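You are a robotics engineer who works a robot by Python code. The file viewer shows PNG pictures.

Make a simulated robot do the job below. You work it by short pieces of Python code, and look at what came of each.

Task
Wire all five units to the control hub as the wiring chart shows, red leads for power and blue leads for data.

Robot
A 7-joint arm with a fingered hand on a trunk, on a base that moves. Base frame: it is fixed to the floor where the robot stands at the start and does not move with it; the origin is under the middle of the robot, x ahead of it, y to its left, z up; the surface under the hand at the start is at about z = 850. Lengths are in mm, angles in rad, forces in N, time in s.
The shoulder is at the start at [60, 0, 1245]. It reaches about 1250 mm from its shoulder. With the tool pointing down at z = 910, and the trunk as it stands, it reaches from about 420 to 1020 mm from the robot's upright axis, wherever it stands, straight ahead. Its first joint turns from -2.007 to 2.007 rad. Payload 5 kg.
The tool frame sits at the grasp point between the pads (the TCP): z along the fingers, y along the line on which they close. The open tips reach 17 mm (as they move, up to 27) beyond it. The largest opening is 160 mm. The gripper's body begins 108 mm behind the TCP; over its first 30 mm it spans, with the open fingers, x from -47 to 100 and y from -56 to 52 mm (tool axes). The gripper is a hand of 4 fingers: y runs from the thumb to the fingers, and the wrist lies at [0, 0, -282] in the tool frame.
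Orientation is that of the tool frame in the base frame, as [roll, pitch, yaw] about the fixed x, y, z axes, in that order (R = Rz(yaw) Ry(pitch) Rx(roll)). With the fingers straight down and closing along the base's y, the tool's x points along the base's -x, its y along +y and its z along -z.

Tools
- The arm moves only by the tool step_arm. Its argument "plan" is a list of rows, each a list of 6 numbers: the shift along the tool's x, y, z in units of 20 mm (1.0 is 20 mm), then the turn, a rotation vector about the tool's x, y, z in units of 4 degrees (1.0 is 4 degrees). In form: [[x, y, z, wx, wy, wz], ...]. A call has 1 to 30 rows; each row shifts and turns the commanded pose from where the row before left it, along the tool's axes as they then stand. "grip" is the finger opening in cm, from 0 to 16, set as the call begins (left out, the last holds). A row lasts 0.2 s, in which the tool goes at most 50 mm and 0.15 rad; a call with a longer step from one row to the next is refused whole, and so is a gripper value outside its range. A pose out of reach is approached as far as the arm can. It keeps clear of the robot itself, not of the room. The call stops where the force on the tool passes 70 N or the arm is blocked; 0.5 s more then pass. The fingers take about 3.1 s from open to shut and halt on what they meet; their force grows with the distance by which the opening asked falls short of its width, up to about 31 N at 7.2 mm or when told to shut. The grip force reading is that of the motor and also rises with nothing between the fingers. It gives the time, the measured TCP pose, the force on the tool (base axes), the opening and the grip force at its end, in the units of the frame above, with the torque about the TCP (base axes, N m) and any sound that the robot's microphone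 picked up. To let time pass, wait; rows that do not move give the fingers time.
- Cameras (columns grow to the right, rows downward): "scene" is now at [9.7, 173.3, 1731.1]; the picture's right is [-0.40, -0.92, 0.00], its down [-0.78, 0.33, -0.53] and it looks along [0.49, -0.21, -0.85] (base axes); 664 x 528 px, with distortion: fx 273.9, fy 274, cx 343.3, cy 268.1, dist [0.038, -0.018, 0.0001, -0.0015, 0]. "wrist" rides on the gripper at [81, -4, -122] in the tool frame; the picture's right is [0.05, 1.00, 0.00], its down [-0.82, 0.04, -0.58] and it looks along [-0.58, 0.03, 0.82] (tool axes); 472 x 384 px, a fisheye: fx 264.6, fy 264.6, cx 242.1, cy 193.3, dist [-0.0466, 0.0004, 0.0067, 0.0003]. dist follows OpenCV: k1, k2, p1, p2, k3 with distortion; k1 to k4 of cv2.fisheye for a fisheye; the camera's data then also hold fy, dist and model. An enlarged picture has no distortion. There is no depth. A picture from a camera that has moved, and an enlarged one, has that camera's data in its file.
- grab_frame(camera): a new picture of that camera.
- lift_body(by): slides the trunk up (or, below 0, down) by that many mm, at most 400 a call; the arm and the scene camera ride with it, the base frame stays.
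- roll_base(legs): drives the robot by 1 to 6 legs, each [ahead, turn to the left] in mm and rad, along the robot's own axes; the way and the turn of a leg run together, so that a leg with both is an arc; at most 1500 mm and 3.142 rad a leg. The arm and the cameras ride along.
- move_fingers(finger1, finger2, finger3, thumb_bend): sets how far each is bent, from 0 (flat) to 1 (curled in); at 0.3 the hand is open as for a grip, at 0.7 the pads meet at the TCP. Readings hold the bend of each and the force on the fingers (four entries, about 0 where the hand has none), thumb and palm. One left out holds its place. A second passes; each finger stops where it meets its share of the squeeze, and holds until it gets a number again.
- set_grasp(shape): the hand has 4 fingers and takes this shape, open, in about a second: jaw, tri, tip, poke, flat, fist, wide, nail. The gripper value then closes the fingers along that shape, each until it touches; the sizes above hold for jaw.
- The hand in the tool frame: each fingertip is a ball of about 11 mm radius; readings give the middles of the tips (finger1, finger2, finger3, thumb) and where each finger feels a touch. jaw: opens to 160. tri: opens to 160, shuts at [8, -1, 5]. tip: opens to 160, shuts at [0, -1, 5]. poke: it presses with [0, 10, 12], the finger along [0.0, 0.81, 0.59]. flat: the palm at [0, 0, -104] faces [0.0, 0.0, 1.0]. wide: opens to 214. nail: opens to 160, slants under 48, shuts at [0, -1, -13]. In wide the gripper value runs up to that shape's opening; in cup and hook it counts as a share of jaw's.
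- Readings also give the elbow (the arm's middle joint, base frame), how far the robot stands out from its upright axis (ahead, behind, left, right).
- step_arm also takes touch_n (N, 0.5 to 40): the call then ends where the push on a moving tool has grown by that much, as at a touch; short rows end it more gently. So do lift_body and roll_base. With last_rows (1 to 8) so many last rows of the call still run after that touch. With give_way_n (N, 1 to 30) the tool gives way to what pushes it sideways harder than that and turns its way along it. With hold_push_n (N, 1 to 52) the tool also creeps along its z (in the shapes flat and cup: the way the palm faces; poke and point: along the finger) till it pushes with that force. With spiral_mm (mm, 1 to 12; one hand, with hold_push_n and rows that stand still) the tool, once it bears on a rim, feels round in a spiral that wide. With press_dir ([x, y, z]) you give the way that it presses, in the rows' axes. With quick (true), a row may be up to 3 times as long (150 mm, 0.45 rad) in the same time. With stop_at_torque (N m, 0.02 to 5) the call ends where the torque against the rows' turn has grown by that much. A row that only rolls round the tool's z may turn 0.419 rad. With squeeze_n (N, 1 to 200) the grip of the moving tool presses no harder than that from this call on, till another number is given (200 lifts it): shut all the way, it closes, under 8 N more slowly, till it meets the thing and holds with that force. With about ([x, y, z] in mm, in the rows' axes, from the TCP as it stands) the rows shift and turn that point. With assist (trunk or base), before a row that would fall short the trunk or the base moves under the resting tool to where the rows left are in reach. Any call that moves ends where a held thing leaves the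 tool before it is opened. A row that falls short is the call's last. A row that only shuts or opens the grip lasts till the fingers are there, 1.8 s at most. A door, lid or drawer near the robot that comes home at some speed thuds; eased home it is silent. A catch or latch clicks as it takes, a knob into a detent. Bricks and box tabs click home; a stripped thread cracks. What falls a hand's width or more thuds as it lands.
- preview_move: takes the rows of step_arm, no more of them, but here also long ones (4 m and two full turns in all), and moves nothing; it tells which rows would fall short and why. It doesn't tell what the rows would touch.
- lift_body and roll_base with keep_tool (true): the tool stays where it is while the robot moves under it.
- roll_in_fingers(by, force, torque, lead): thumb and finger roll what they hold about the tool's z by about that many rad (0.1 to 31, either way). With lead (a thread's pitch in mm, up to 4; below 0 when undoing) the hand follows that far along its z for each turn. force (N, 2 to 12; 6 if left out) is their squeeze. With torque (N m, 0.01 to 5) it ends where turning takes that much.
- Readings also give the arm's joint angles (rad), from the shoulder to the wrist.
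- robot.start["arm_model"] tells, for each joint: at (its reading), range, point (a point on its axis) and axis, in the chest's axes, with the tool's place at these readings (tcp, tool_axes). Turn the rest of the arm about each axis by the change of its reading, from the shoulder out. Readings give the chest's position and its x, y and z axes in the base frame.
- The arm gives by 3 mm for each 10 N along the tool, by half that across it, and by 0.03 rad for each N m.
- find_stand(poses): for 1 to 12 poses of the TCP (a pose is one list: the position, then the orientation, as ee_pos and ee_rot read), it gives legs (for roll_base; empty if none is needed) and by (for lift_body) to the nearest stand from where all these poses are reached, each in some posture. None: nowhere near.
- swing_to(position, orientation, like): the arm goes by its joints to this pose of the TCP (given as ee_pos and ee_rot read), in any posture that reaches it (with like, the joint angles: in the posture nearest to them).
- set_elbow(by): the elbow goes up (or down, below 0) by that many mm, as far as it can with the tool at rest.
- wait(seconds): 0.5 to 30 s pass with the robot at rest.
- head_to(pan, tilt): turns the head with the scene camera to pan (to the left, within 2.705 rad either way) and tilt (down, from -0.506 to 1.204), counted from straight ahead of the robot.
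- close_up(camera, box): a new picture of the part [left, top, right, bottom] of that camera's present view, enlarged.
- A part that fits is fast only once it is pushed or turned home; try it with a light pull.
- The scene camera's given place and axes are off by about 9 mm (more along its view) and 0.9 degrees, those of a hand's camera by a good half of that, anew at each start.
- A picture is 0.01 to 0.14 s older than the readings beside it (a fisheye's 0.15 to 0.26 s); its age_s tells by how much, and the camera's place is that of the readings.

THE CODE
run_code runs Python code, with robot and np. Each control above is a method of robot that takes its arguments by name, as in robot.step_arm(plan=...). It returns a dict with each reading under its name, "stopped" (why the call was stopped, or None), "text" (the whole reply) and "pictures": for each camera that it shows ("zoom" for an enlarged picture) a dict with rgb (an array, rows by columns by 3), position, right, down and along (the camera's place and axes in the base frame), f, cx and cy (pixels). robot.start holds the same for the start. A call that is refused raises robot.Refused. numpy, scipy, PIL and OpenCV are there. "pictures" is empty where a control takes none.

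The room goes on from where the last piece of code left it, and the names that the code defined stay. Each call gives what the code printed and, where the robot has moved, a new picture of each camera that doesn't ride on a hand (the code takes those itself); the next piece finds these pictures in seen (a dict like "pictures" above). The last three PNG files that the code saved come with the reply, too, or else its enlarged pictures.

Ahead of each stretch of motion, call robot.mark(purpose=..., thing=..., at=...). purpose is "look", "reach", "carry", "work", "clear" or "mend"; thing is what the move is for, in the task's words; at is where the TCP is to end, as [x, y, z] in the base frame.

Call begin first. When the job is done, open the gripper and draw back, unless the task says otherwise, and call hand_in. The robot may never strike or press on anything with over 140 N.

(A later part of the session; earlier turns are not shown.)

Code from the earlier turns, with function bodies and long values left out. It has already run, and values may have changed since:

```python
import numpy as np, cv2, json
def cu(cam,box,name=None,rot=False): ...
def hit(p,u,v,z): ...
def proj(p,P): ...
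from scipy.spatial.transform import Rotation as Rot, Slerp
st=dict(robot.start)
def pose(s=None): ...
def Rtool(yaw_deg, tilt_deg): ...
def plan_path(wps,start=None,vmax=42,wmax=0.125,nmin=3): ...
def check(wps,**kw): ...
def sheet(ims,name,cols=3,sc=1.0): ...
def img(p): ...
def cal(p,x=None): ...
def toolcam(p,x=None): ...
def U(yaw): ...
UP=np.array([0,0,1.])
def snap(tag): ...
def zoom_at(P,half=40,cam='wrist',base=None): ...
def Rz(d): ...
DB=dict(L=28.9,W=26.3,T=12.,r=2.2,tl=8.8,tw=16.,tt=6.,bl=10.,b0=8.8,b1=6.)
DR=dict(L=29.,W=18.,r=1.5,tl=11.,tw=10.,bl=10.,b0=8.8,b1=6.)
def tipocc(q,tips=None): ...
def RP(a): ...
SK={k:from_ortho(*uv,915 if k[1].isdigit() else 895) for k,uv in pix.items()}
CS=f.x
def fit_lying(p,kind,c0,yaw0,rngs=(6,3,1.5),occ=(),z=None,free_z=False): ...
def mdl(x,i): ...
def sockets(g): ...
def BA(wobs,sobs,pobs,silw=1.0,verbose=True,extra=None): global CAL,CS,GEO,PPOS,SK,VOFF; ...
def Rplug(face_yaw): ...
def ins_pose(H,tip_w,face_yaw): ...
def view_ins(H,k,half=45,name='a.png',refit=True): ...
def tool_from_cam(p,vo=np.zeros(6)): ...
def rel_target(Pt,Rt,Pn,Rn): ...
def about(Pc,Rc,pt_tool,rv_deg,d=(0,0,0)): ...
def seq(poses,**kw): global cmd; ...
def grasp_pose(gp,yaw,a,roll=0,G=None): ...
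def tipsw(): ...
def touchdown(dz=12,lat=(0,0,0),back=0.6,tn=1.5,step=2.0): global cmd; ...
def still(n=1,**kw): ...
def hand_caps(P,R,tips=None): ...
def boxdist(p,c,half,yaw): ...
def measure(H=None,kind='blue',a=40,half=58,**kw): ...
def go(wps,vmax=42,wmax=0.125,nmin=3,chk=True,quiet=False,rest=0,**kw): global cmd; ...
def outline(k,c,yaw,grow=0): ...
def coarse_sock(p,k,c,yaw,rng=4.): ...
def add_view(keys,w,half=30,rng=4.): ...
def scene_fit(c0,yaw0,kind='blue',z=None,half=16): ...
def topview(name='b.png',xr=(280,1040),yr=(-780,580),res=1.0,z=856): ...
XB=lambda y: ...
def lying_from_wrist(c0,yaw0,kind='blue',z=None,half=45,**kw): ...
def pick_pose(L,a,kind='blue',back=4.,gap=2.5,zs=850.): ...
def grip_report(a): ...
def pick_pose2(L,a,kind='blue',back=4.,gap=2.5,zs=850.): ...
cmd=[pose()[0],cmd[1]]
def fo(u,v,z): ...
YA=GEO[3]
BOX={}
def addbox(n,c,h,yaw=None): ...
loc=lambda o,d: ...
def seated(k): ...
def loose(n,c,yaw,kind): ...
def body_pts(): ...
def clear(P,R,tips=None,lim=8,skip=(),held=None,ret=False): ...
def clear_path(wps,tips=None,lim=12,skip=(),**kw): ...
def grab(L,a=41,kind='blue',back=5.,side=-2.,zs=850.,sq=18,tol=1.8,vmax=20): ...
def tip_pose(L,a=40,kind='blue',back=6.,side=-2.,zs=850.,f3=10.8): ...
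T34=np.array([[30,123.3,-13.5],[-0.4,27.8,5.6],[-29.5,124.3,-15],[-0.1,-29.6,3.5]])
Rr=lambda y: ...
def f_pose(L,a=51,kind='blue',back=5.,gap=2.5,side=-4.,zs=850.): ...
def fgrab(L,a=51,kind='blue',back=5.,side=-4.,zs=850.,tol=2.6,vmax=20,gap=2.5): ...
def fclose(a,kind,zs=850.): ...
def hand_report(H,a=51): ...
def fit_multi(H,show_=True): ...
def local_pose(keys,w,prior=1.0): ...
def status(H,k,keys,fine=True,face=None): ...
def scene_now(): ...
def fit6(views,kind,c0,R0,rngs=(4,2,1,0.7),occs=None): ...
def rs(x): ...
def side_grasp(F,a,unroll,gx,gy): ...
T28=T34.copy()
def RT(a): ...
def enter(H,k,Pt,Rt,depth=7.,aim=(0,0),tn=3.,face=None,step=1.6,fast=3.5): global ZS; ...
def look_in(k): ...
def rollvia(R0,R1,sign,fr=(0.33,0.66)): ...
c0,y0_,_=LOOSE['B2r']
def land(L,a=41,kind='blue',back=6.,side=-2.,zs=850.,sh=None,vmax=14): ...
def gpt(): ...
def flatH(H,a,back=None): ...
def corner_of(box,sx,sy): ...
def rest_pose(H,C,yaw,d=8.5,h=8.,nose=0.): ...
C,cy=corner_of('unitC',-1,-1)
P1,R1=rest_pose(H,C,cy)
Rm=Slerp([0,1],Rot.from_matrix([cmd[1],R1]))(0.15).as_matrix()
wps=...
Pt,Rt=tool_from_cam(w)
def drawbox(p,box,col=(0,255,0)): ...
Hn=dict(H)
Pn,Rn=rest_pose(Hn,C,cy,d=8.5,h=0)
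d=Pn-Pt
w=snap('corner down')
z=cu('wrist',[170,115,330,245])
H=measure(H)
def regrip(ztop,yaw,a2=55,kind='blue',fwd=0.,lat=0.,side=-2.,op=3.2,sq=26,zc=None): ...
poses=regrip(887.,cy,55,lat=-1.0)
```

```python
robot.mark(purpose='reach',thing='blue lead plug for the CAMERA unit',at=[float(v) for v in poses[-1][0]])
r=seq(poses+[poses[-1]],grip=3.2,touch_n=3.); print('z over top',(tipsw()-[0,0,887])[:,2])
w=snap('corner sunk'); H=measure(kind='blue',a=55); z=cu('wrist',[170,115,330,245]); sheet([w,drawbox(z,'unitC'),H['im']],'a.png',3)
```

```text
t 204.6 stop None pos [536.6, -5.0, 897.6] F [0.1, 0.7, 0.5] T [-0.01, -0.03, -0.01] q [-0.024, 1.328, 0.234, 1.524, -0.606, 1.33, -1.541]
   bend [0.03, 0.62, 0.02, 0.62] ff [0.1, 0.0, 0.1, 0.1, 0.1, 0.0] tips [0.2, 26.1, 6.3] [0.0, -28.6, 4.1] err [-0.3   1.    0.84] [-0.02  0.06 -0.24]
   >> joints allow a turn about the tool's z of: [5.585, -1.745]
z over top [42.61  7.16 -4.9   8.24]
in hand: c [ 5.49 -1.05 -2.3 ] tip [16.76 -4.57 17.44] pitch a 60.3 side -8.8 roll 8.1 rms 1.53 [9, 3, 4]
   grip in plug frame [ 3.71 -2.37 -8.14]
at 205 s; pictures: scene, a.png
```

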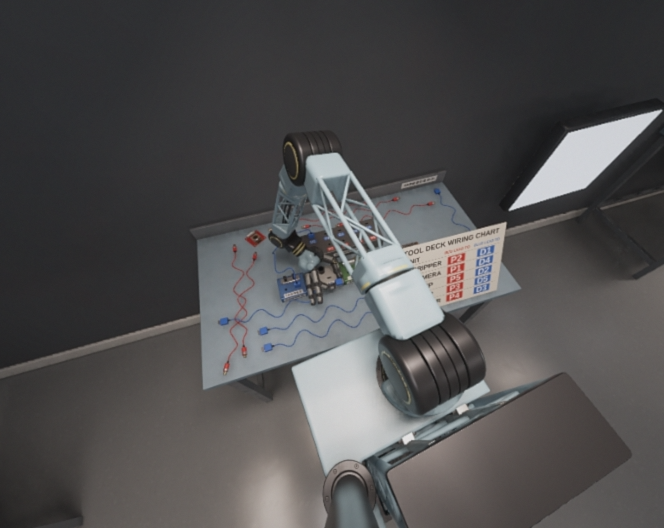

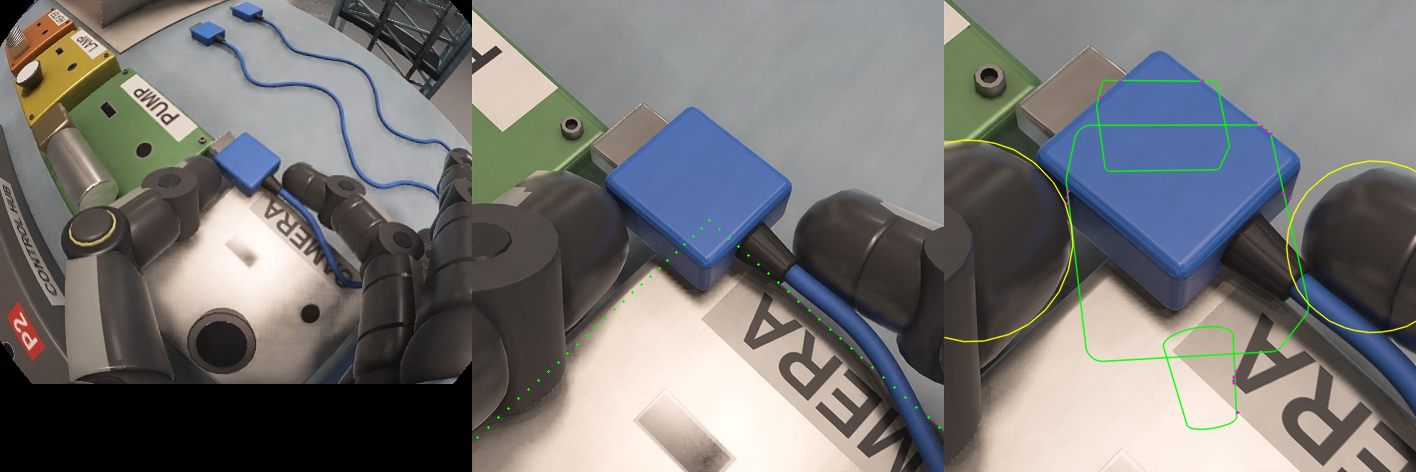

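```python
z=cu('wrist',[255,160,335,225]); z2=cu('wrist',[290,190,420,296]); S=scene_now(); z3=zoom_at([525,-15,893],14,'scene',base=S)
L=lying_from_wrist(hit(cal(w),(247,160),900.)[0] if False else np.array([524,-20.]),-96,'blue',z=893.6,free_z=True)
sheet([z,z2,z3,L['im']],'a.png',2); print(tipsw())
```

```text
blue [525.29 -15.95 891.63] -94.6 rms 1.05 103 cam-cmd [-0.66  1.12  0.35] read-cmd [-0.3   1.    0.84]
[[457.93  88.78 929.61]
 [516.81  12.82 894.16]
 [487.35 111.99 882.1 ]
 [550.94 -29.97 895.24]]
at 205 s; pictures: a.png
```

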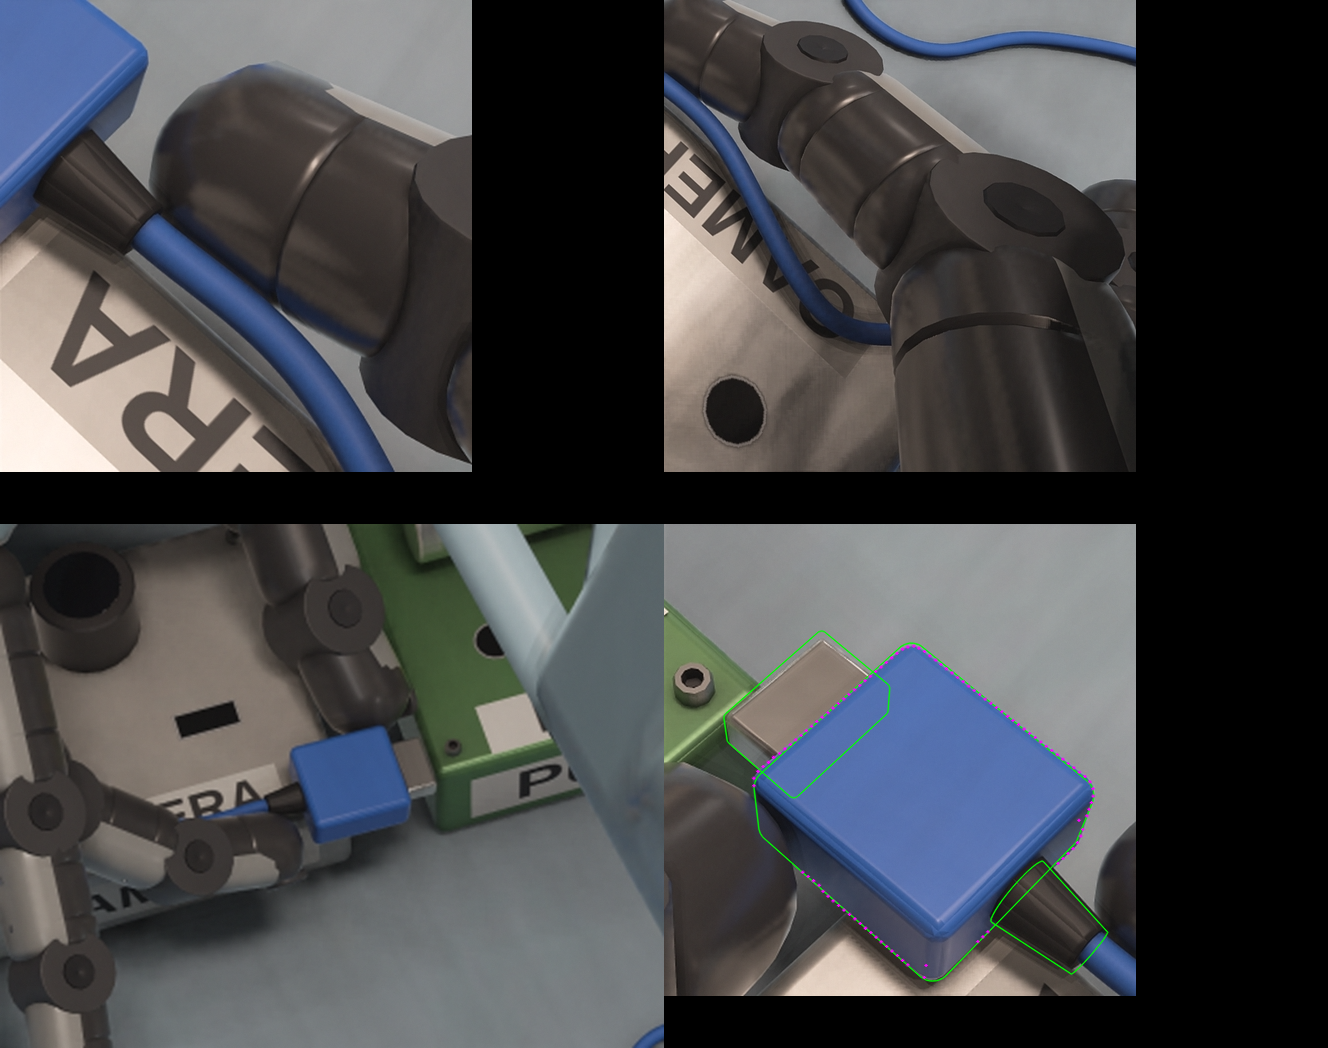

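```python
w=snap('over'); zw=zoom_at([525,-16,893],45,base=cal(w)); 
F=fit6([cal(zw),cal(z3,CS)],'blue',np.array([525.3,-16,892.]),Rz(-95),occs=[tipocc(toolcam(zw)),()])
sheet(F['ims'],'a.png',2)
Pt,Rt=tool_from_cam(w); t=np.array(st['fingertips']); print([F['R'].T@(Pt+Rt@t[i]-F['c']) for i in (1,3)])
```

```text
c [525.2  -16.09 891.6 ] axis yaw -95.4 pitch-down 4.3 y [ 0.99 -0.1   0.05] z [-0.06 -0.07  1.  ] med 0.39 [-1.05 -1.06]
[array([-28.09, -11.46,   0.51]), array([11.  , 26.8 ,  2.67])]
at 205 s; pictures: a.png
```

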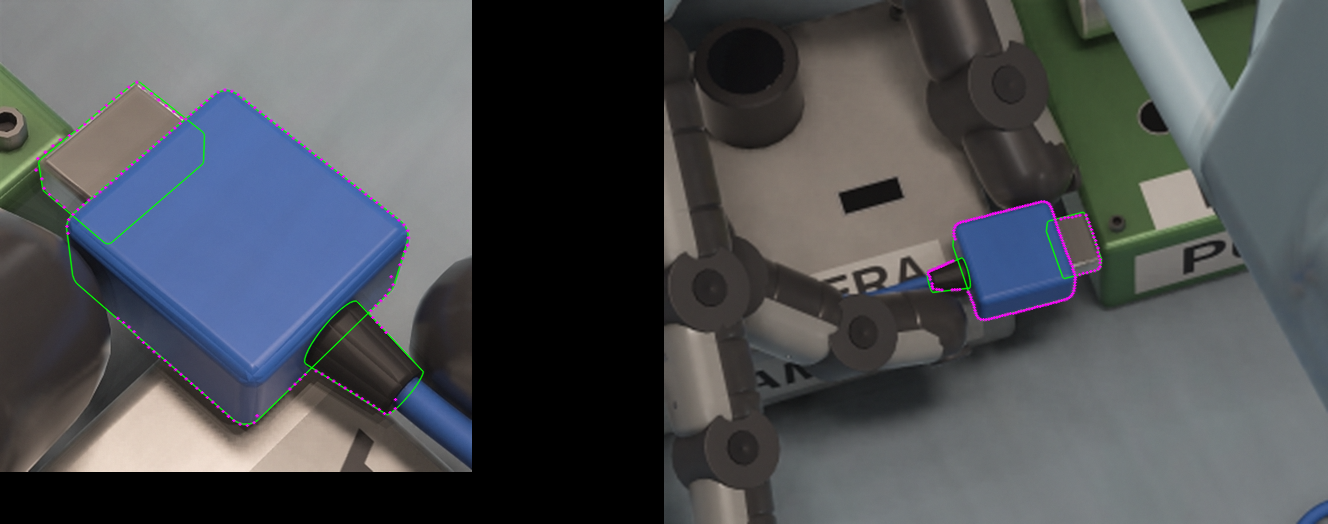

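```python
off=Pt-cmd[0]
def pose_f2(f,yaw,a,roll,f2=np.array([0,28.,5.8])):
    R=Rot.from_rotvec(U(yaw)*np.radians(roll)).as_matrix()@Rtool(yaw,a); return np.array(f)-R@f2-off,R
poses=[pose_f2([508,12,893.6],-133,55,0.5),pose_f2([501.5,5,893.3],-123,55,1.5),pose_f2([499,-3,893],-112,55,2.5),pose_f2([498.6,-3.6,893],-110.5,55,2.5)]
T36=T34.copy(); T36[1,1]=28; T36[3,1]=-30.5
for p,R in poses: print(clear(p+off,R,T36,lim=4),p+off+R@T36[3])
```

```text
{'thumb/unitC': 2.1} [552.1  -26.47 895.35]
{'thumb/unitC': 1.6} [551.58 -25.2  896.07]
{'thumb/unitC': 0.4} [553.87 -23.07 896.79]
{'thumb/unitC': -0.1} [553.97 -22.23 896.79]
at 205 s; pictures: none, as the robot has not moved
```

```python
poses[2]=pose_f2([499,-3.4,892.6],-112.5,55,2.5); poses[3]=pose_f2([498.6,-4.2,892.6],-111.5,55,2.5)
robot.mark(purpose='mend',thing='blue lead plug for the CAMERA unit',at=[float(v) for v in poses[-1][0]])
r=seq(poses+[poses[-1]],grip=3.6)
w=snap('over2'); zw=zoom_at([525,-16,893],55,base=cal(w)); sheet([w,zw],'a.png',2); print(tipsw())
```

```text
Traceback (most recent call last):
  File "code120", line 3, in <module>
    r=seq(poses+[poses[-1]],grip=3.6)
  File "code35", line 10, in seq
    r=upd(robot.step_arm(plan=to_rows(poses),**kw))
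          ~~~~~~~~~~~~~~^^^^^^^^^^^^^^^^^^^^^^^^^^
Refused: row 1 steps farther than a row can; nothing moved
at 205 s; pictures: scene
```

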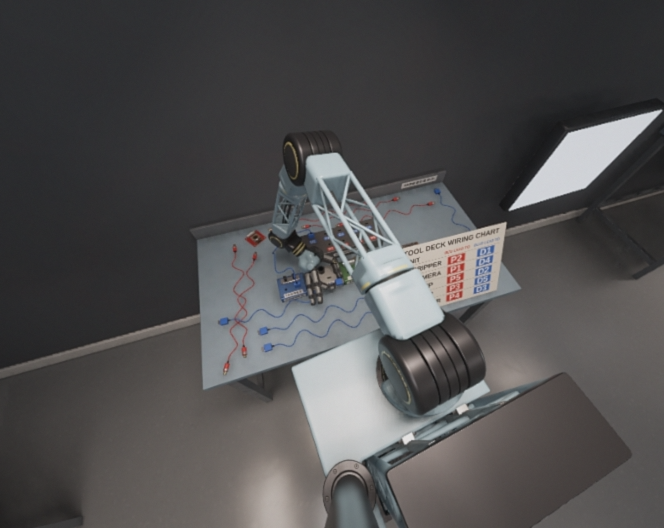

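```python
poses=[pose_f2([510.5,12.5,893.6],-136,55,0.3),pose_f2([505,9,893.4],-128.5,55,1.0),pose_f2([501,3.5,893.1],-121,55,1.7),pose_f2([499,-2.4,892.6],-114,55,2.5),pose_f2([498.6,-4.2,892.6],-111.5,55,2.5)]
r=seq(poses+[poses[-1]],grip=3.6)
w=snap('over2'); zw=zoom_at([525,-16,893],55,base=cal(w)); sheet([w,zw],'a.png',2); print(tipsw())
```

```text
t 206.4 stop None pos [525.6, -9.7, 896.6] F [-0.1, -1.3, 1.1] T [0.0, -0.02, -0.06] q [-0.229, 1.264, 0.157, 1.777, -0.96, 1.141, -1.515]
   bend [0.03, 0.61, 0.02, 0.61] ff [0.1, 0.1, 0.0, 0.1, 1.4, 0.1] tips [0.1, 27.4, 6.8] [0.3, -31.0, 4.1] err [-1.29  1.39 -0.19] [ 0.11 -0.11  0.03]
   >> touch: [-, -, -, [-11.2, -29.1, 4.8]]
   >> joints allow a turn about the tool's z of: [5.76, -1.571]
[[407.94  28.59 923.04]
 [498.23  -4.97 891.55]
 [422.67  63.23 875.67]
 [553.22 -24.35 895.87]]
at 206 s; pictures: scene, a.png
```

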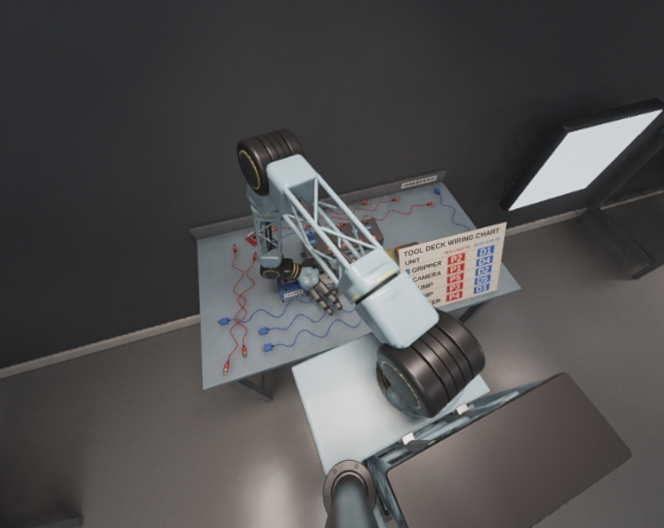

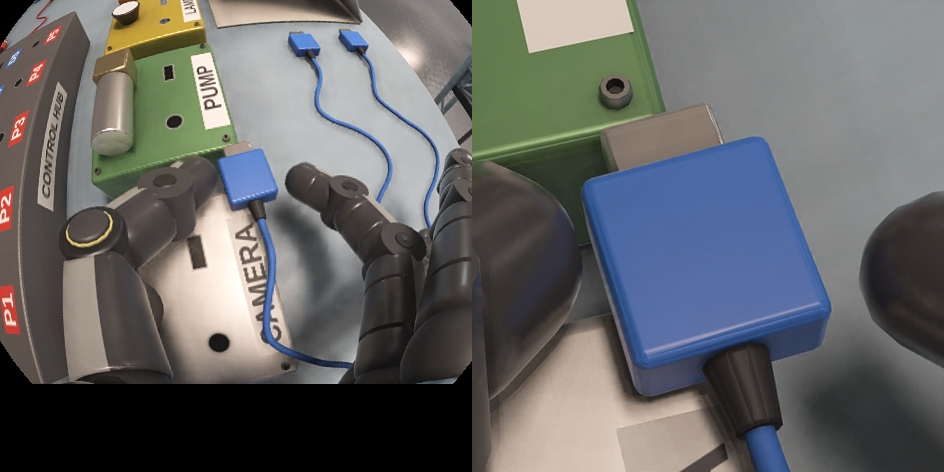

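```python
r=still(1,grip=0,squeeze_n=24); grip_report(55)
H0=dict(kind='blue',R=Rt.T@Rt,c=None); Pt,Rt=tool_from_cam(w); H0['R']=Rt.T@F['R']; H0['c']=Rt.T@(F['c']+[0,0,1]-Pt)+[0,1.5,0]
H=hand_report(H0); sheet([snap('closed'),H['im']],'a.png',2)
```

```text
t 207.9 stop None pos [526.0, -10.0, 896.9] F [0.61, -1.29, 2.11] T [0.02, -0.06, -0.03] q [-0.229, 1.264, 0.157, 1.777, -0.96, 1.141, -1.515]
   bend [0.16, 0.67, 0.12, 0.63] ff [0.1, 20.4, 0.0, 0.0, 23.0, 0.0] tips [0.3, 17.8, 5.8] [0.7, -25.6, 4.2] err [-0.89  1.09  0.11] [-0.02 -0.12  0.07]
   >> touch: [-, [-0.8, 11.4, 3.9], -, [0.5, -16.9, 4.3]]
   >> joints allow a turn about the tool's z of: [5.76, -1.571]
contacts/tilt [([-0.8, 11.4, 3.9], -4.1), ([0.5, -16.9, 4.3], 4.1)] forces 20.4 23.0 span 43.4
in hand: c [-6.12 -2.53 16.98] tip [ 6.47 -5.93 35.92] pitch a 56.4 side -8.5 roll -4.5 rms 1.07 [41, 23, 18]
   grip in plug frame [-6.16  0.52 12.23]
   balls in plug frame [ -8.69 -20.12   9.97] [-3.39 22.74 14.61]
at 208 s; pictures: scene, a.png
```

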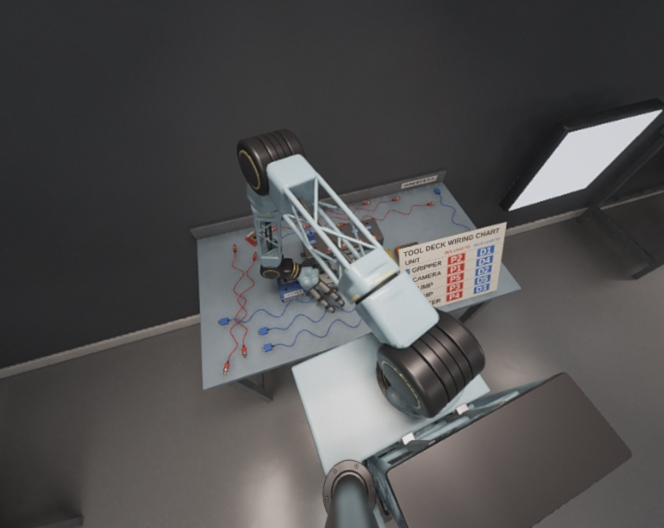

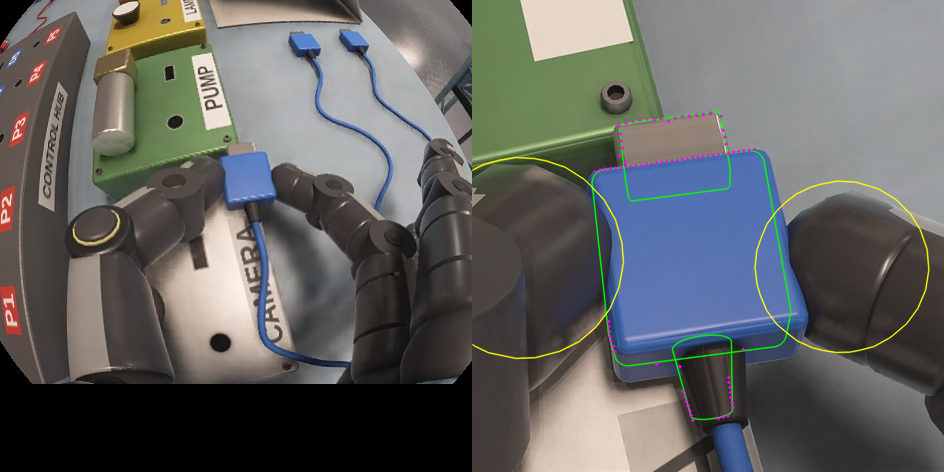

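```python
def guess(a,side=0,roll=0,back=5,dz=0,kind='blue'):
    R=RP(a)@Rot.from_euler('zx',[-side,-roll],degrees=True).as_matrix()
    return dict(kind=kind,R=R,c=gpt()+R@[back,0,-dz])
g=guess(60,-11,0,3,0); print(np.degrees(np.arcsin(g['R'][1,0])))
H=hand_report(g); Hf=fit_multi(H); sheet([H['im']]+Hf['ims'],'a.png',3)
```

```text
-11.0
in hand: c [-0.92 -2.38  6.92] tip [10.32 -6.7  26.51] pitch a 60.2 side -10.8 roll -1.7 rms 0.70 [70, 24, 22]
   grip in plug frame [-0.81  0.82  2.21]
   balls in plug frame [ -4.15 -19.79   1.01] [ 2.84 23.    3.45]
fine: c [-0.87 -2.41  6.84] tip [10.37 -6.78 26.43] a 60.1 side -11.0 roll -1.7 med 0.32 grip [-0.62  1.57  2.15]
at 208 s; pictures: a.png
```

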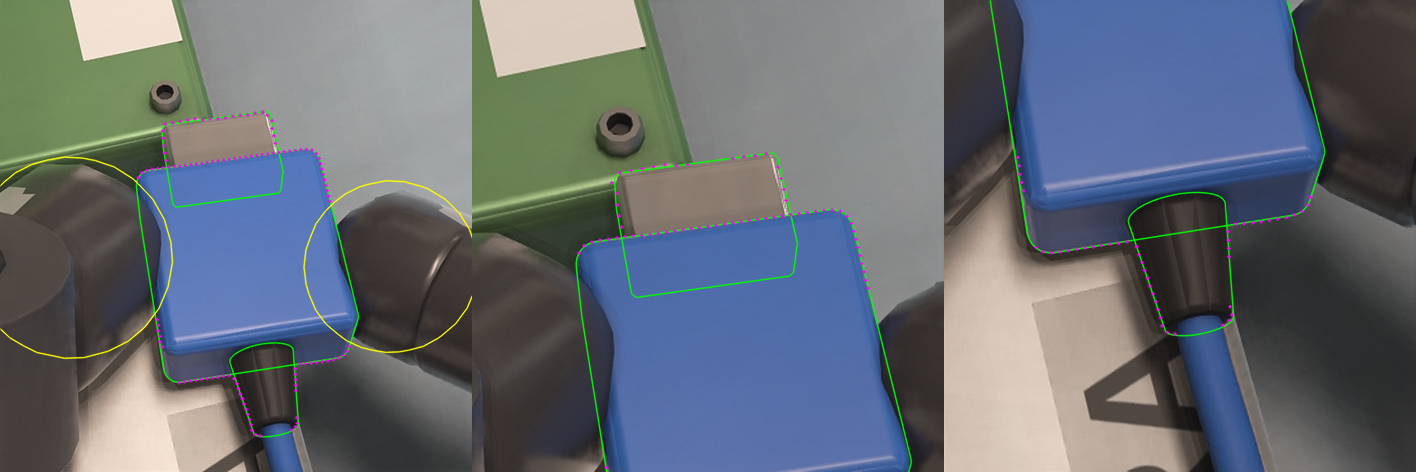

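```python
H=Hf
def mid(R0,R1,s): return Slerp([0,1],Rot.from_matrix([R0,R1]))(s).as_matrix()
Pn,Rn=ins_pose(H,SK['Cd']+14*UP,YA+180); P1=Pn-off
TD=np.array(st['fingertips']); TD[0]=[30,95,4]; TD[2]=[-30,95,4]
wps=[(cmd[0]+[2,0,28],mid(cmd[1],Rn,0.15)),(P1+[-8,-4,10],mid(cmd[1],Rn,0.7)),(P1,Rn)]
print(check(wps),clear_path(wps,TD)); print('seated',clear(Pn-23*UP,Rn,TD))
robot.mark(purpose='carry',thing='blue lead plug to the CAMERA data socket',at=[float(v) for v in P1])
r=go(wps,rest=2); H,Pt,Rt=status(H,'Cd',['Cd','Cp','Ud','Up'])
```

```text
every row is in reach {'f2/unitC': (9.4, '1/18'), 'thumb/unitC': (5.5, '1/18'), 'thumb/unitU': (11.2, '1/18'), 'f3/table': (8.9, '1/18'), 'f3/unitC': (11.5, '9/18')}
seated {'f2/unitC': 7.6, 'thumb/unitC': -1.3}
t 212.4 stop None pos [561.0, 14.2, 929.3] F [0.14, 0.36, -0.24] T [-0.01, 0.02, 0.0] q [-0.447, 1.119, -0.447, 2.417, -0.374, -0.969, -0.714]
   bend [0.28, 0.66, 0.28, 0.63] ff [0.0, 10.2, 0.0, 0.1, 10.2, 0.1] tips [0.6, 19.2, 6.2] [0.2, -24.9, 3.3] err [-0.47  1.27 -0.23] [ 0.03 -0.03 -0.09]
   >> touch: [-, [-0.7, 12.1, 4.4], -, [1.3, -14.9, 6.2]]
   >> joints allow a turn about the tool's z of: [5.76, -2.269]
in hand: c [-0.79 -1.64  8.12] tip [10.72 -6.3  27.49] pitch a 59.3 side -11.7 roll -1.3 rms 0.83 [77, 23, 25]
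   grip in plug frame [-2.16  0.8   2.76]
fine: c [-0.59 -1.66  7.75] tip [10.6  -6.25 27.31] a 60.3 side -11.5 roll -1.4 med 0.49 grip [-1.83  1.53  2.38]
Cd [ 0.7  -0.95  0.  ] 0.14 60 2.5 True
Cp [ 0.33 -1.11  0.  ] 0.31 60 2.49 True
Ud [ 0.69 -0.86  0.  ] 0.28 60 2.5 True
Up [ 0.66 -0.87  0.  ] 0.16 60 2.5 True
TIP-SOCKET (hub axes) [-0.1   1.38 13.37] axis deg [ 0.45 -0.62] face 173.5 true-cmd [-1.13  1.9   0.45]
at 216 s; pictures: scene, a.png
```

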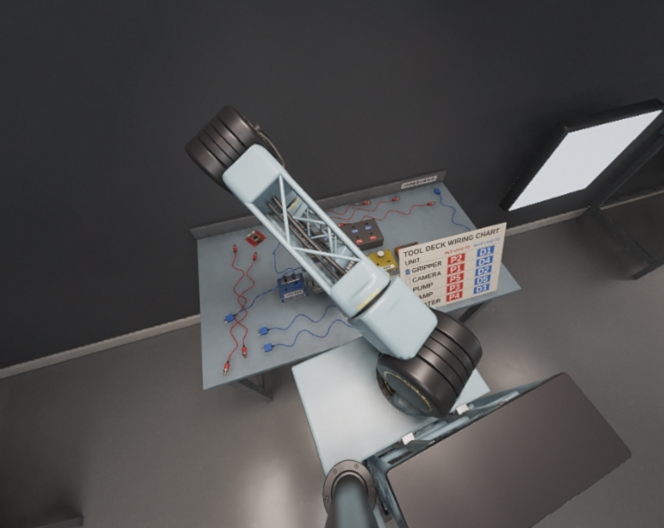

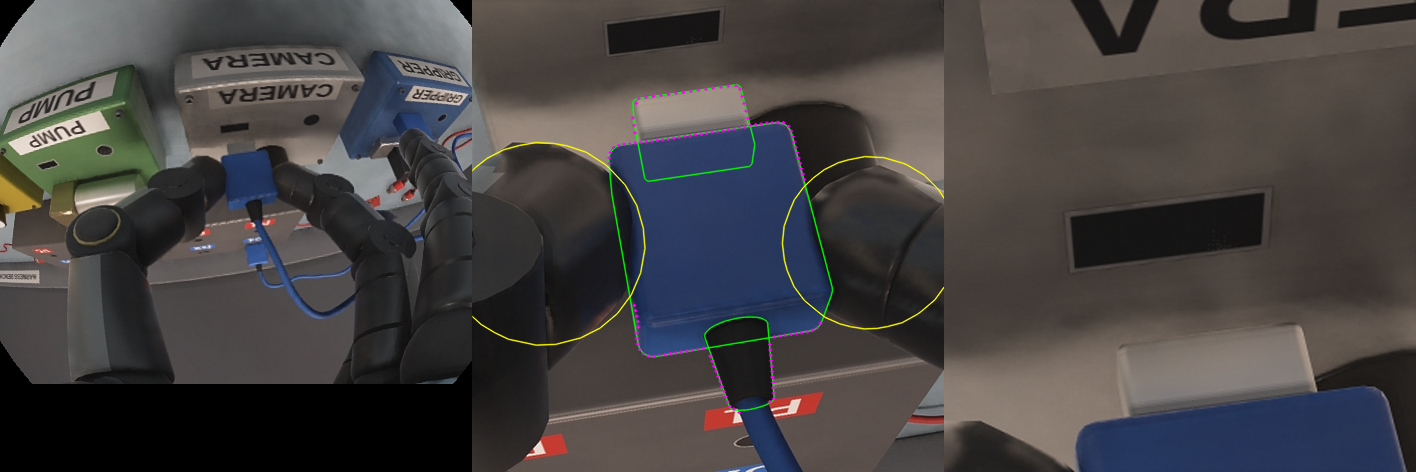

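```python
robot.mark(purpose='work',thing='blue lead plug into the CAMERA data socket',at=[float(v) for v in cmd[0]-UP*22])
r=enter(H,'Cd',Pt,Rt,depth=6.,aim=(0.4,0),tn=4.)
look_in('Cd')
```

```text
t 219.4 stop stopped in row 10: the force on the tool changed by as much as was asked; the commanded pose now lies on the row's line, as far along as the tool got pos [560.4, 10.7, 911.8] F [-0.6, -0.2, -3.0] T [-0.03, 0.02, -0.02] q [-0.428, 1.157, -0.436, 2.391, -0.384, -0.988, -0.716]
   bend [0.27, 0.66, 0.27, 0.63] ff [0.1, 16.7, 0.0, 0.0, 17.1, 0.1] tips [0.6, 19.2, 6.2] [0.2, -24.9, 3.3] err [0. 0. 0.] [-0.01 -0.22  0.01]
   >> touch: [-, [-1.1, 12.1, 3.9], -, [1.1, -15.4, 4.5]]
   >> joints allow a turn about the tool's z of: [5.585, -2.269]
   >> stopped in row 10: the force on the tool changed by as much as was asked; the commanded pose now lies on the row's line, as far along as the tool got
depth about 4.2
at 219 s; pictures: scene, a.png
```

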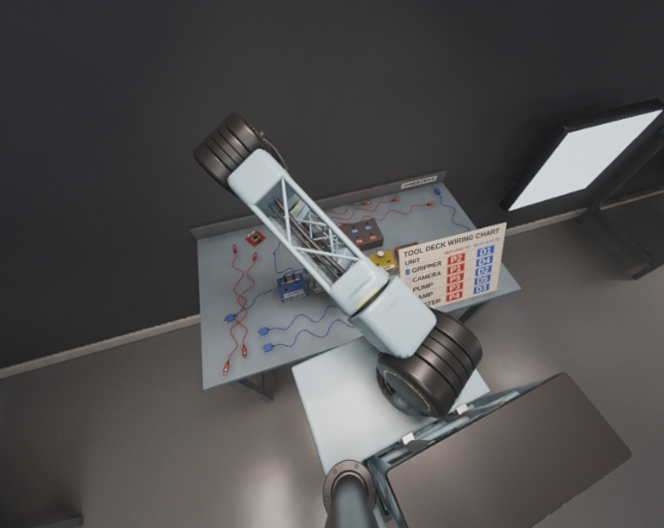

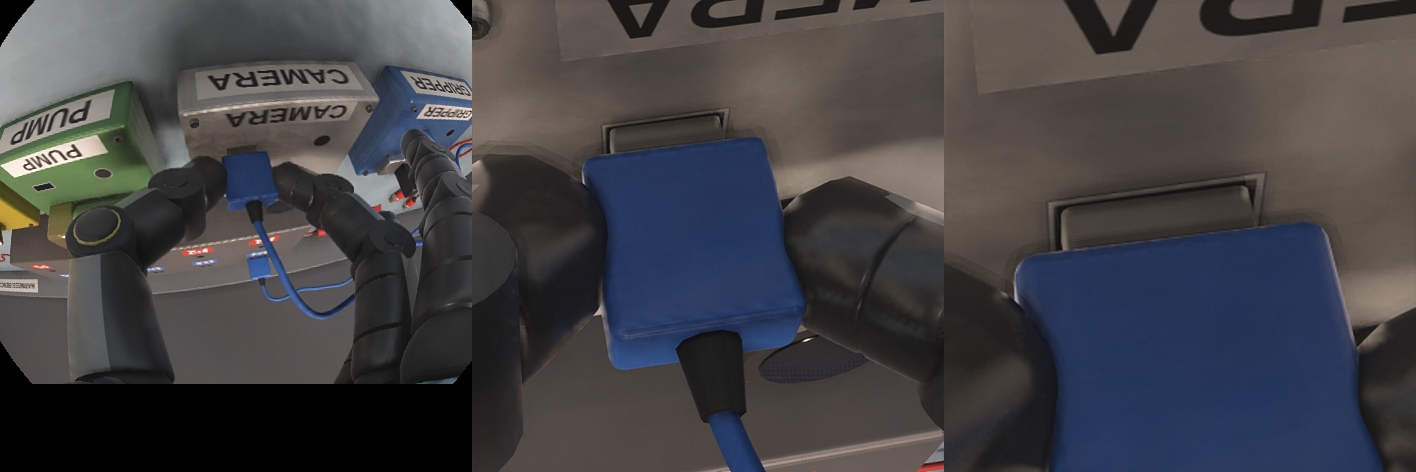

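```python
def push(d=17,tn=22,step=1.6):
    z0=pose()[0][2]; r=seq([(cmd[0]-UP*x,cmd[1]) for x in np.arange(step,d,step)],touch_n=tn); print('went %.1f'%(z0-r['ee_pos'][2])); return r
r=push(); look_in('Cd')
```

```text
t 221.5 stop stopped in row 8: the force on the tool changed by as much as was asked; the commanded pose now lies on the row's line, as far along as the tool got pos [561.8, 12.2, 910.0] F [0.4, -0.8, 4.6] T [-0.02, -0.01, 0.0] q [-0.429, 1.161, -0.436, 2.388, -0.379, -0.984, -0.719]
   bend [0.27, 0.66, 0.27, 0.64] ff [0.1, 22.1, 0.0, 0.0, 24.0, 0.0] tips [0.6, 19.2, 6.2] [-0.5, -22.8, 3.1] err [0. 0. 0.] [-0.36 -0.19  0.16]
   >> touch: [-, [-0.8, 12.7, 3.8], -, [1.2, -16.2, 5.8]]
   >> joints allow a turn about the tool's z of: [5.585, -2.269]
   >> stopped in row 8: the force on the tool changed by as much as was asked; the commanded pose now lies on the row's line, as far along as the tool got
went 1.8
at 221 s; pictures: scene, a.png
```

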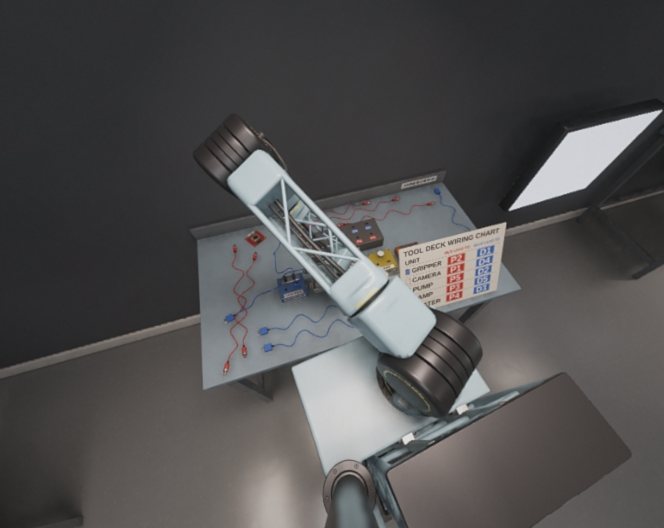

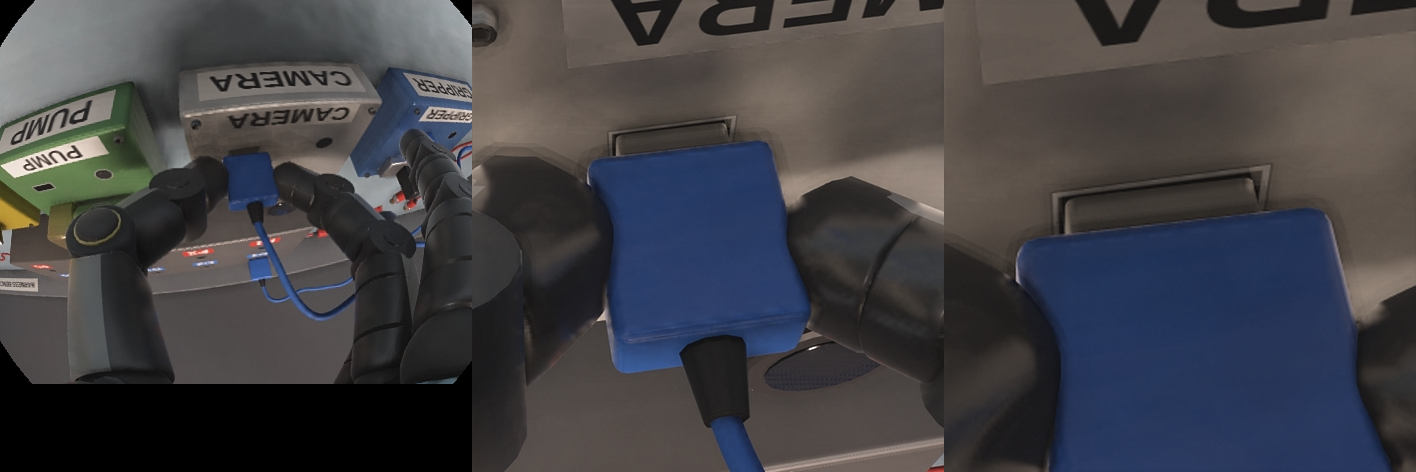

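```python
g0=cmd[0]+cmd[1]@gpt(); Rn=Rot.from_rotvec(U(YA)*np.radians(-6)).as_matrix()@cmd[1]
print((Rn@[0,1,0])[2],(cmd[1]@[0,1,0])[2])
g1=g0+UP*5.5; Pn=g1-Rn@gpt()
TD=np.array(st['fingertips']); print(clear(Pn-5*UP,Rn,TD))
robot.mark(purpose='mend',thing='blue lead plug in the CAMERA data socket',at=[float(v) for v in Pn])
r=seq([(cmd[0]+UP*1.0,cmd[1]),(cmd[0]+UP*1.5,cmd[1]),((cmd[0]+Pn)/2,mid(cmd[1],Rn,0.5)),(Pn,Rn),(Pn,Rn)],grip=3.1); look_in('Cd')
```

```text
0.09704658296044254 0.20051646550013735
{'f1/unitG': 6.4, 'thumb/unitC': 6.4}
t 222.9 stop None pos [562.5, 13.6, 915.0] F [-0.5, -0.8, -0.5] T [-0.01, 0.0, 0.0] q [-0.517, 1.147, -0.457, 2.395, -0.286, -0.895, -0.745]
   bend [0.02, 0.62, 0.02, 0.62] ff [0.0, 0.0, 0.0, 0.0, 0.1, 0.0] tips [-0.3, 26.4, 5.5] [-0.2, -28.5, 4.1] err [ 0.65  0.97 -0.46] [ 0.07 -0.14  0.05]
   >> joints allow a turn about the tool's z of: [5.585, -2.094]
at 223 s; pictures: scene, a.png
```

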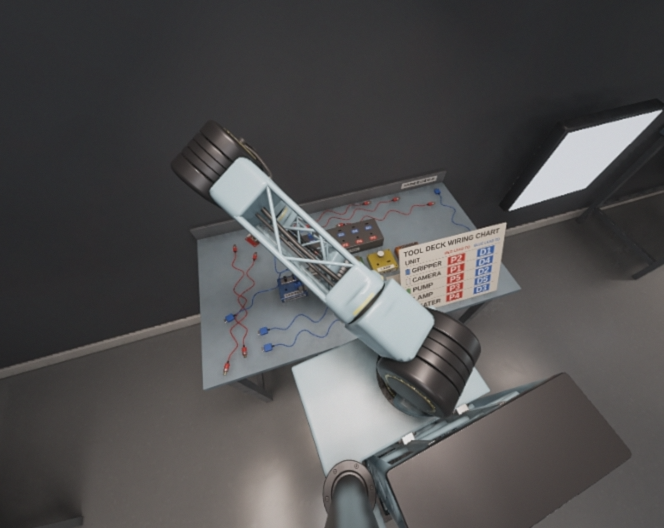

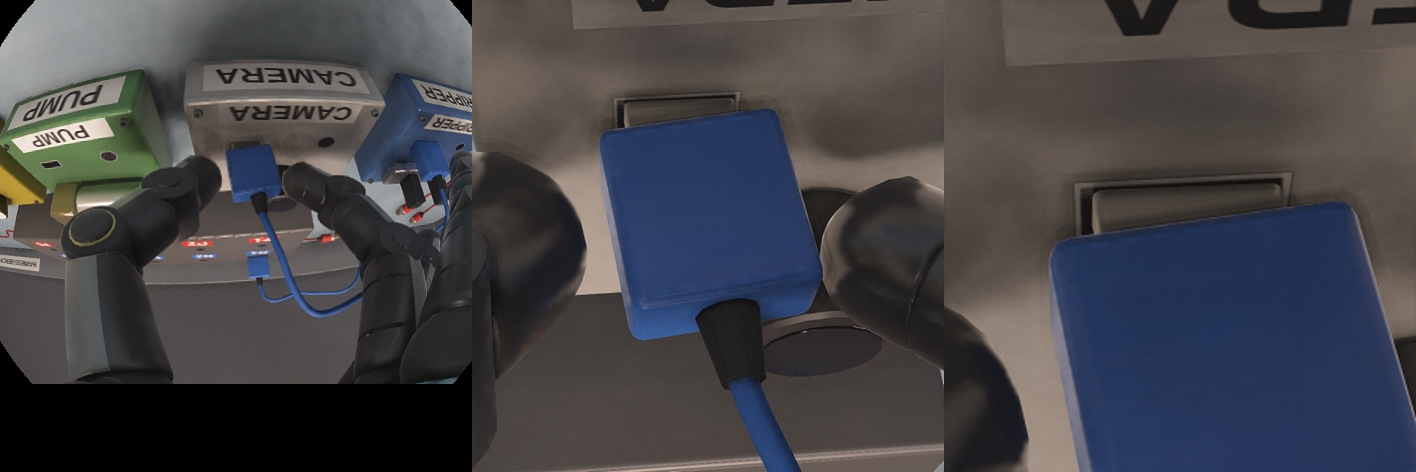

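```python
H=hand_report(guess(60,-10,0,7,0)); sheet([H['im']],'a.png',1)
Pt,Rt,_=local_pose(['Cp','Ud','Up'],snap('x')); t=np.array(st['fingertips']); print([(Pt+Rt@t[i]-SK['Cd'])@Rz(YA) for i in (1,3)], (Pt+Rt@H['tip']-SK['Cd'])@Rz(YA),np.degrees((Rt@H['R'])[:,0]@Rz(YA)))
```

```text
in hand: c [ 1.33  1.05 11.88] tip [11.95 -3.32 31.81] pitch a 61.9 side -11.0 roll -5.2 rms 1.65 [113, 11, 23]
   grip in plug frame [-6.61  2.42  2.17]
   balls in plug frame [-11.1  -23.71  -0.63] [-1.82 30.11  5.12]
Cp [-1.51 -0.48  0.  ] 0.18 60 2.45 True
Ud [-1.29  1.78  0.  ] 0.14 60 2.5 True
Up [-1.27  1.2   0.  ] 0.22 60 2.5 True
[array([-0.2 , 27.64, 27.06]), array([ -2.42, -27.08,  22.91])] [ 1.59  0.8  -4.59] [  1.66  -5.45 -57.01]
at 223 s; pictures: a.png
```

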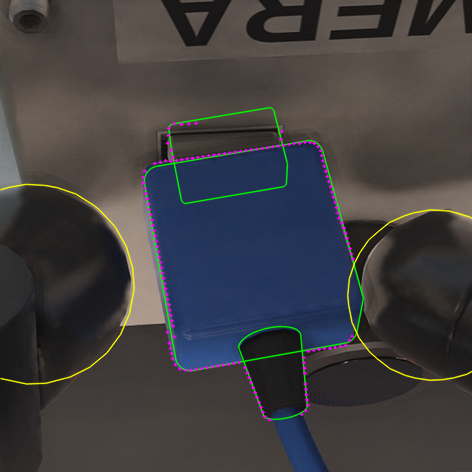

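```python
robot.mark(purpose='work',thing='blue lead plug into the CAMERA data socket',at=[float(v) for v in cmd[0]-UP*5])
r=seq([(cmd[0]+0.7*U(YA),cmd[1])]*3,grip=0,squeeze_n=26); r=push(19,24); look_in('Cd')
```

```text
t 224.7 stop None pos [562.6, 12.4, 914.7] F [-0.15, -1.04, -0.07] T [-0.06, 0.03, 0.05] q [-0.517, 1.147, -0.457, 2.391, -0.286, -0.894, -0.745]
   bend [0.2, 0.65, 0.17, 0.65] ff [0.0, 23.6, 0.0, 0.0, 24.2, 0.0] tips [-0.6, 20.4, 6.6] [-0.6, -23.0, 3.7] err [ 0.06 -0.16 -0.76] [ 0.01 -0.19 -0.03]
   >> touch: [-, [-1.3, 12.5, 4.3], -, [0.8, -12.9, 5.1]]
   >> joints allow a turn about the tool's z of: [5.585, -2.094]
t 227.6 stop stopped in row 11: the force on the tool changed by as much as was asked; the commanded pose now lies on the row's line, as far along as the tool got pos [561.8, 12.8, 909.5] F [-1.0, -0.7, 4.9] T [0.02, -0.02, -0.02] q [-0.517, 1.166, -0.452, 2.388, -0.267, -0.913, -0.749]
   bend [0.27, 0.66, 0.26, 0.65] ff [0.2, 26.0, 0.0, 0.1, 28.0, 0.1] tips [-0.2, 20.2, 5.1] [0.5, -21.8, 4.5] err [0. 0. 0.] [ 0.01 -0.72 -0.32]
   >> touch: [-, [-0.6, 12.8, 5.9], -, [0.5, -12.9, 5.4]]
   >> joints allow a turn about the tool's z of: [5.585, -2.094]
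   >> heard: snap
   >> stopped in row 11: the force on the tool changed by as much as was asked; the commanded pose now lies on the row's line, as far along as the tool got
went 5.2
at 228 s; pictures: scene, a.png
```

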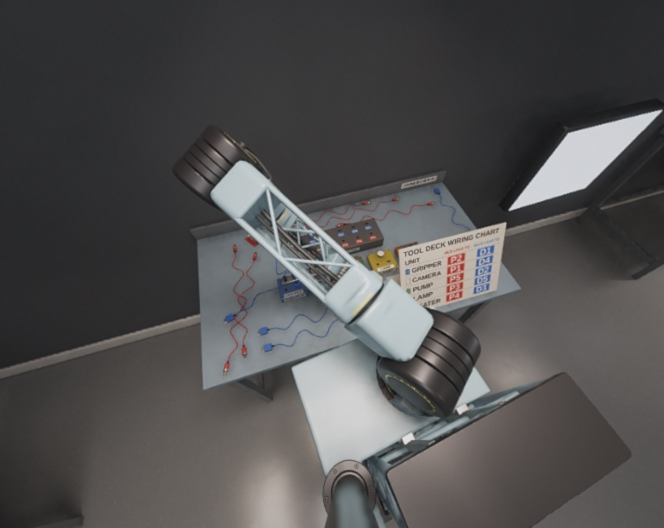

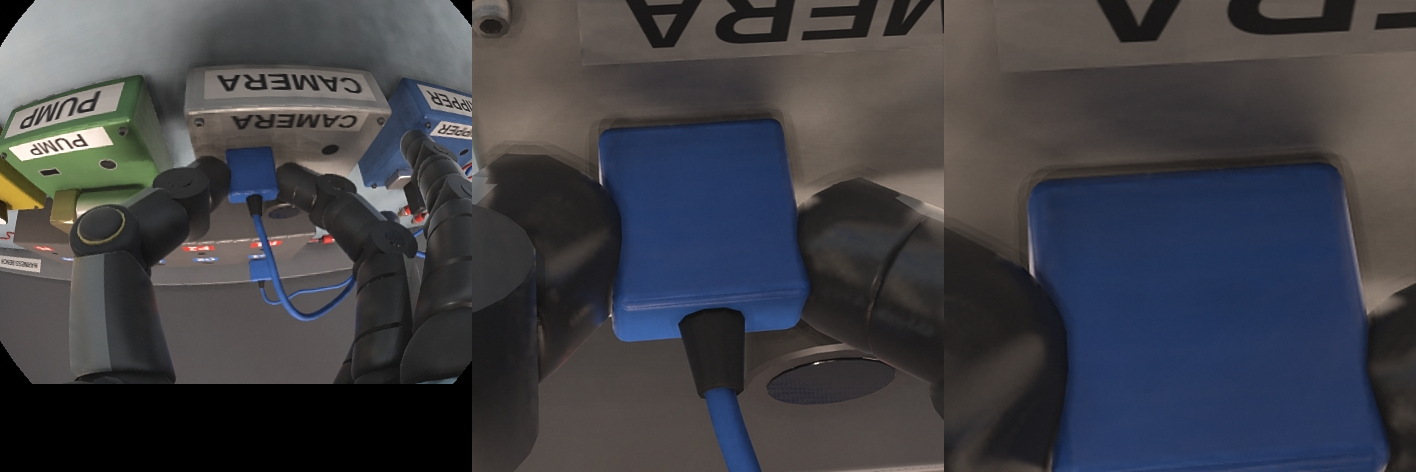

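```python
def release(k,back=110,up=75,op=3.5,thing='plug'):
    R=cmd[1]; hz=-R[:,2]*[1,1,0]; hz/=np.linalg.norm(hz); P0=cmd[0].copy(); Pe=P0+hz*back+UP*up
    robot.mark(purpose='clear',thing=thing,at=[float(v) for v in Pe])
    path=[(P0+UP*1.2,R),(P0+UP*1.5,R)]+plan_path([(P0-R[:,2]*30,R),(Pe,R)],start=(P0+UP*1.5,R),vmax=28)
    r=seq(path,grip=op); seated(k); return r
r=release('Cd',thing='blue lead plug in the CAMERA data socket')
w=snap('after Cd'); z=cu('scene',[195,200,395,360]); sheet([w,z],'a.png',2)
```

```text
t 229.3 stop None pos [502.8, 10.6, 956.3] F [-0.2, 0.0, -0.2] T [0.02, 0.01, 0.0] q [-0.541, 1.086, -0.473, 2.562, -0.276, -0.998, -0.784]
   bend [0.01, 0.61, 0.02, 0.61] ff [0.0, 0.0, 0.1, 0.0, 0.0, 0.0] tips [-0.5, 27.6, 5.7] [-0.3, -30.2, 3.4] err [ 50.93   1.77 -28.2 ] [ 0.35 -0.31  0.28]
   >> out of reach, approached as far as the arm can: row 7 (row 7: joint 4 at its end (1 is at the shoulder); short by 24.0 mm and 0.0 rad)
   >> joints allow a turn about the tool's z of: [5.934, -2.269]
at 229 s; pictures: scene, a.png
```

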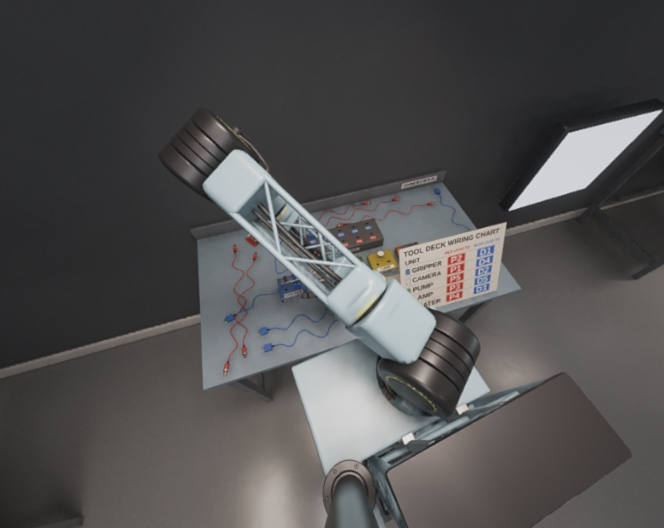

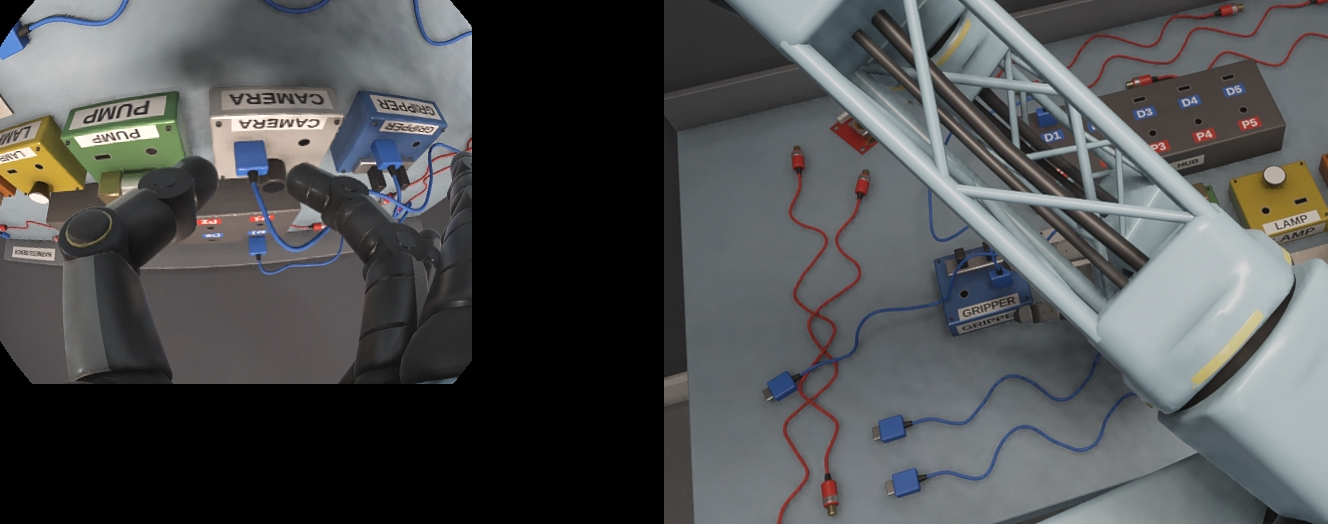

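```python
cmd=[pose()[0]+[0,-1,0.5],cmd[1]]
z1=cu('wrist',[330,110,472,260]); z2=cu('scene',[268,262,323,305]); S=scene_now()
c0=hit(S,(195+(780-664)/3.32,200+387/3.28),856.6); print(c0)
Ls,zz=scene_fit(np.ravel(c0),125); sheet([z1,z2,Ls['im']],'a.png',3)
```

```text
Traceback (most recent call last):
  File "code131", line 3, in <module>
    c0=hit(S,(195+(780-664)/3.32,200+387/3.28),856.6); print(c0)
TypeError: hit() missing 1 required positional argument: 'z'
at 229 s; pictures: 654_zoom.png, 655_zoom.png
```

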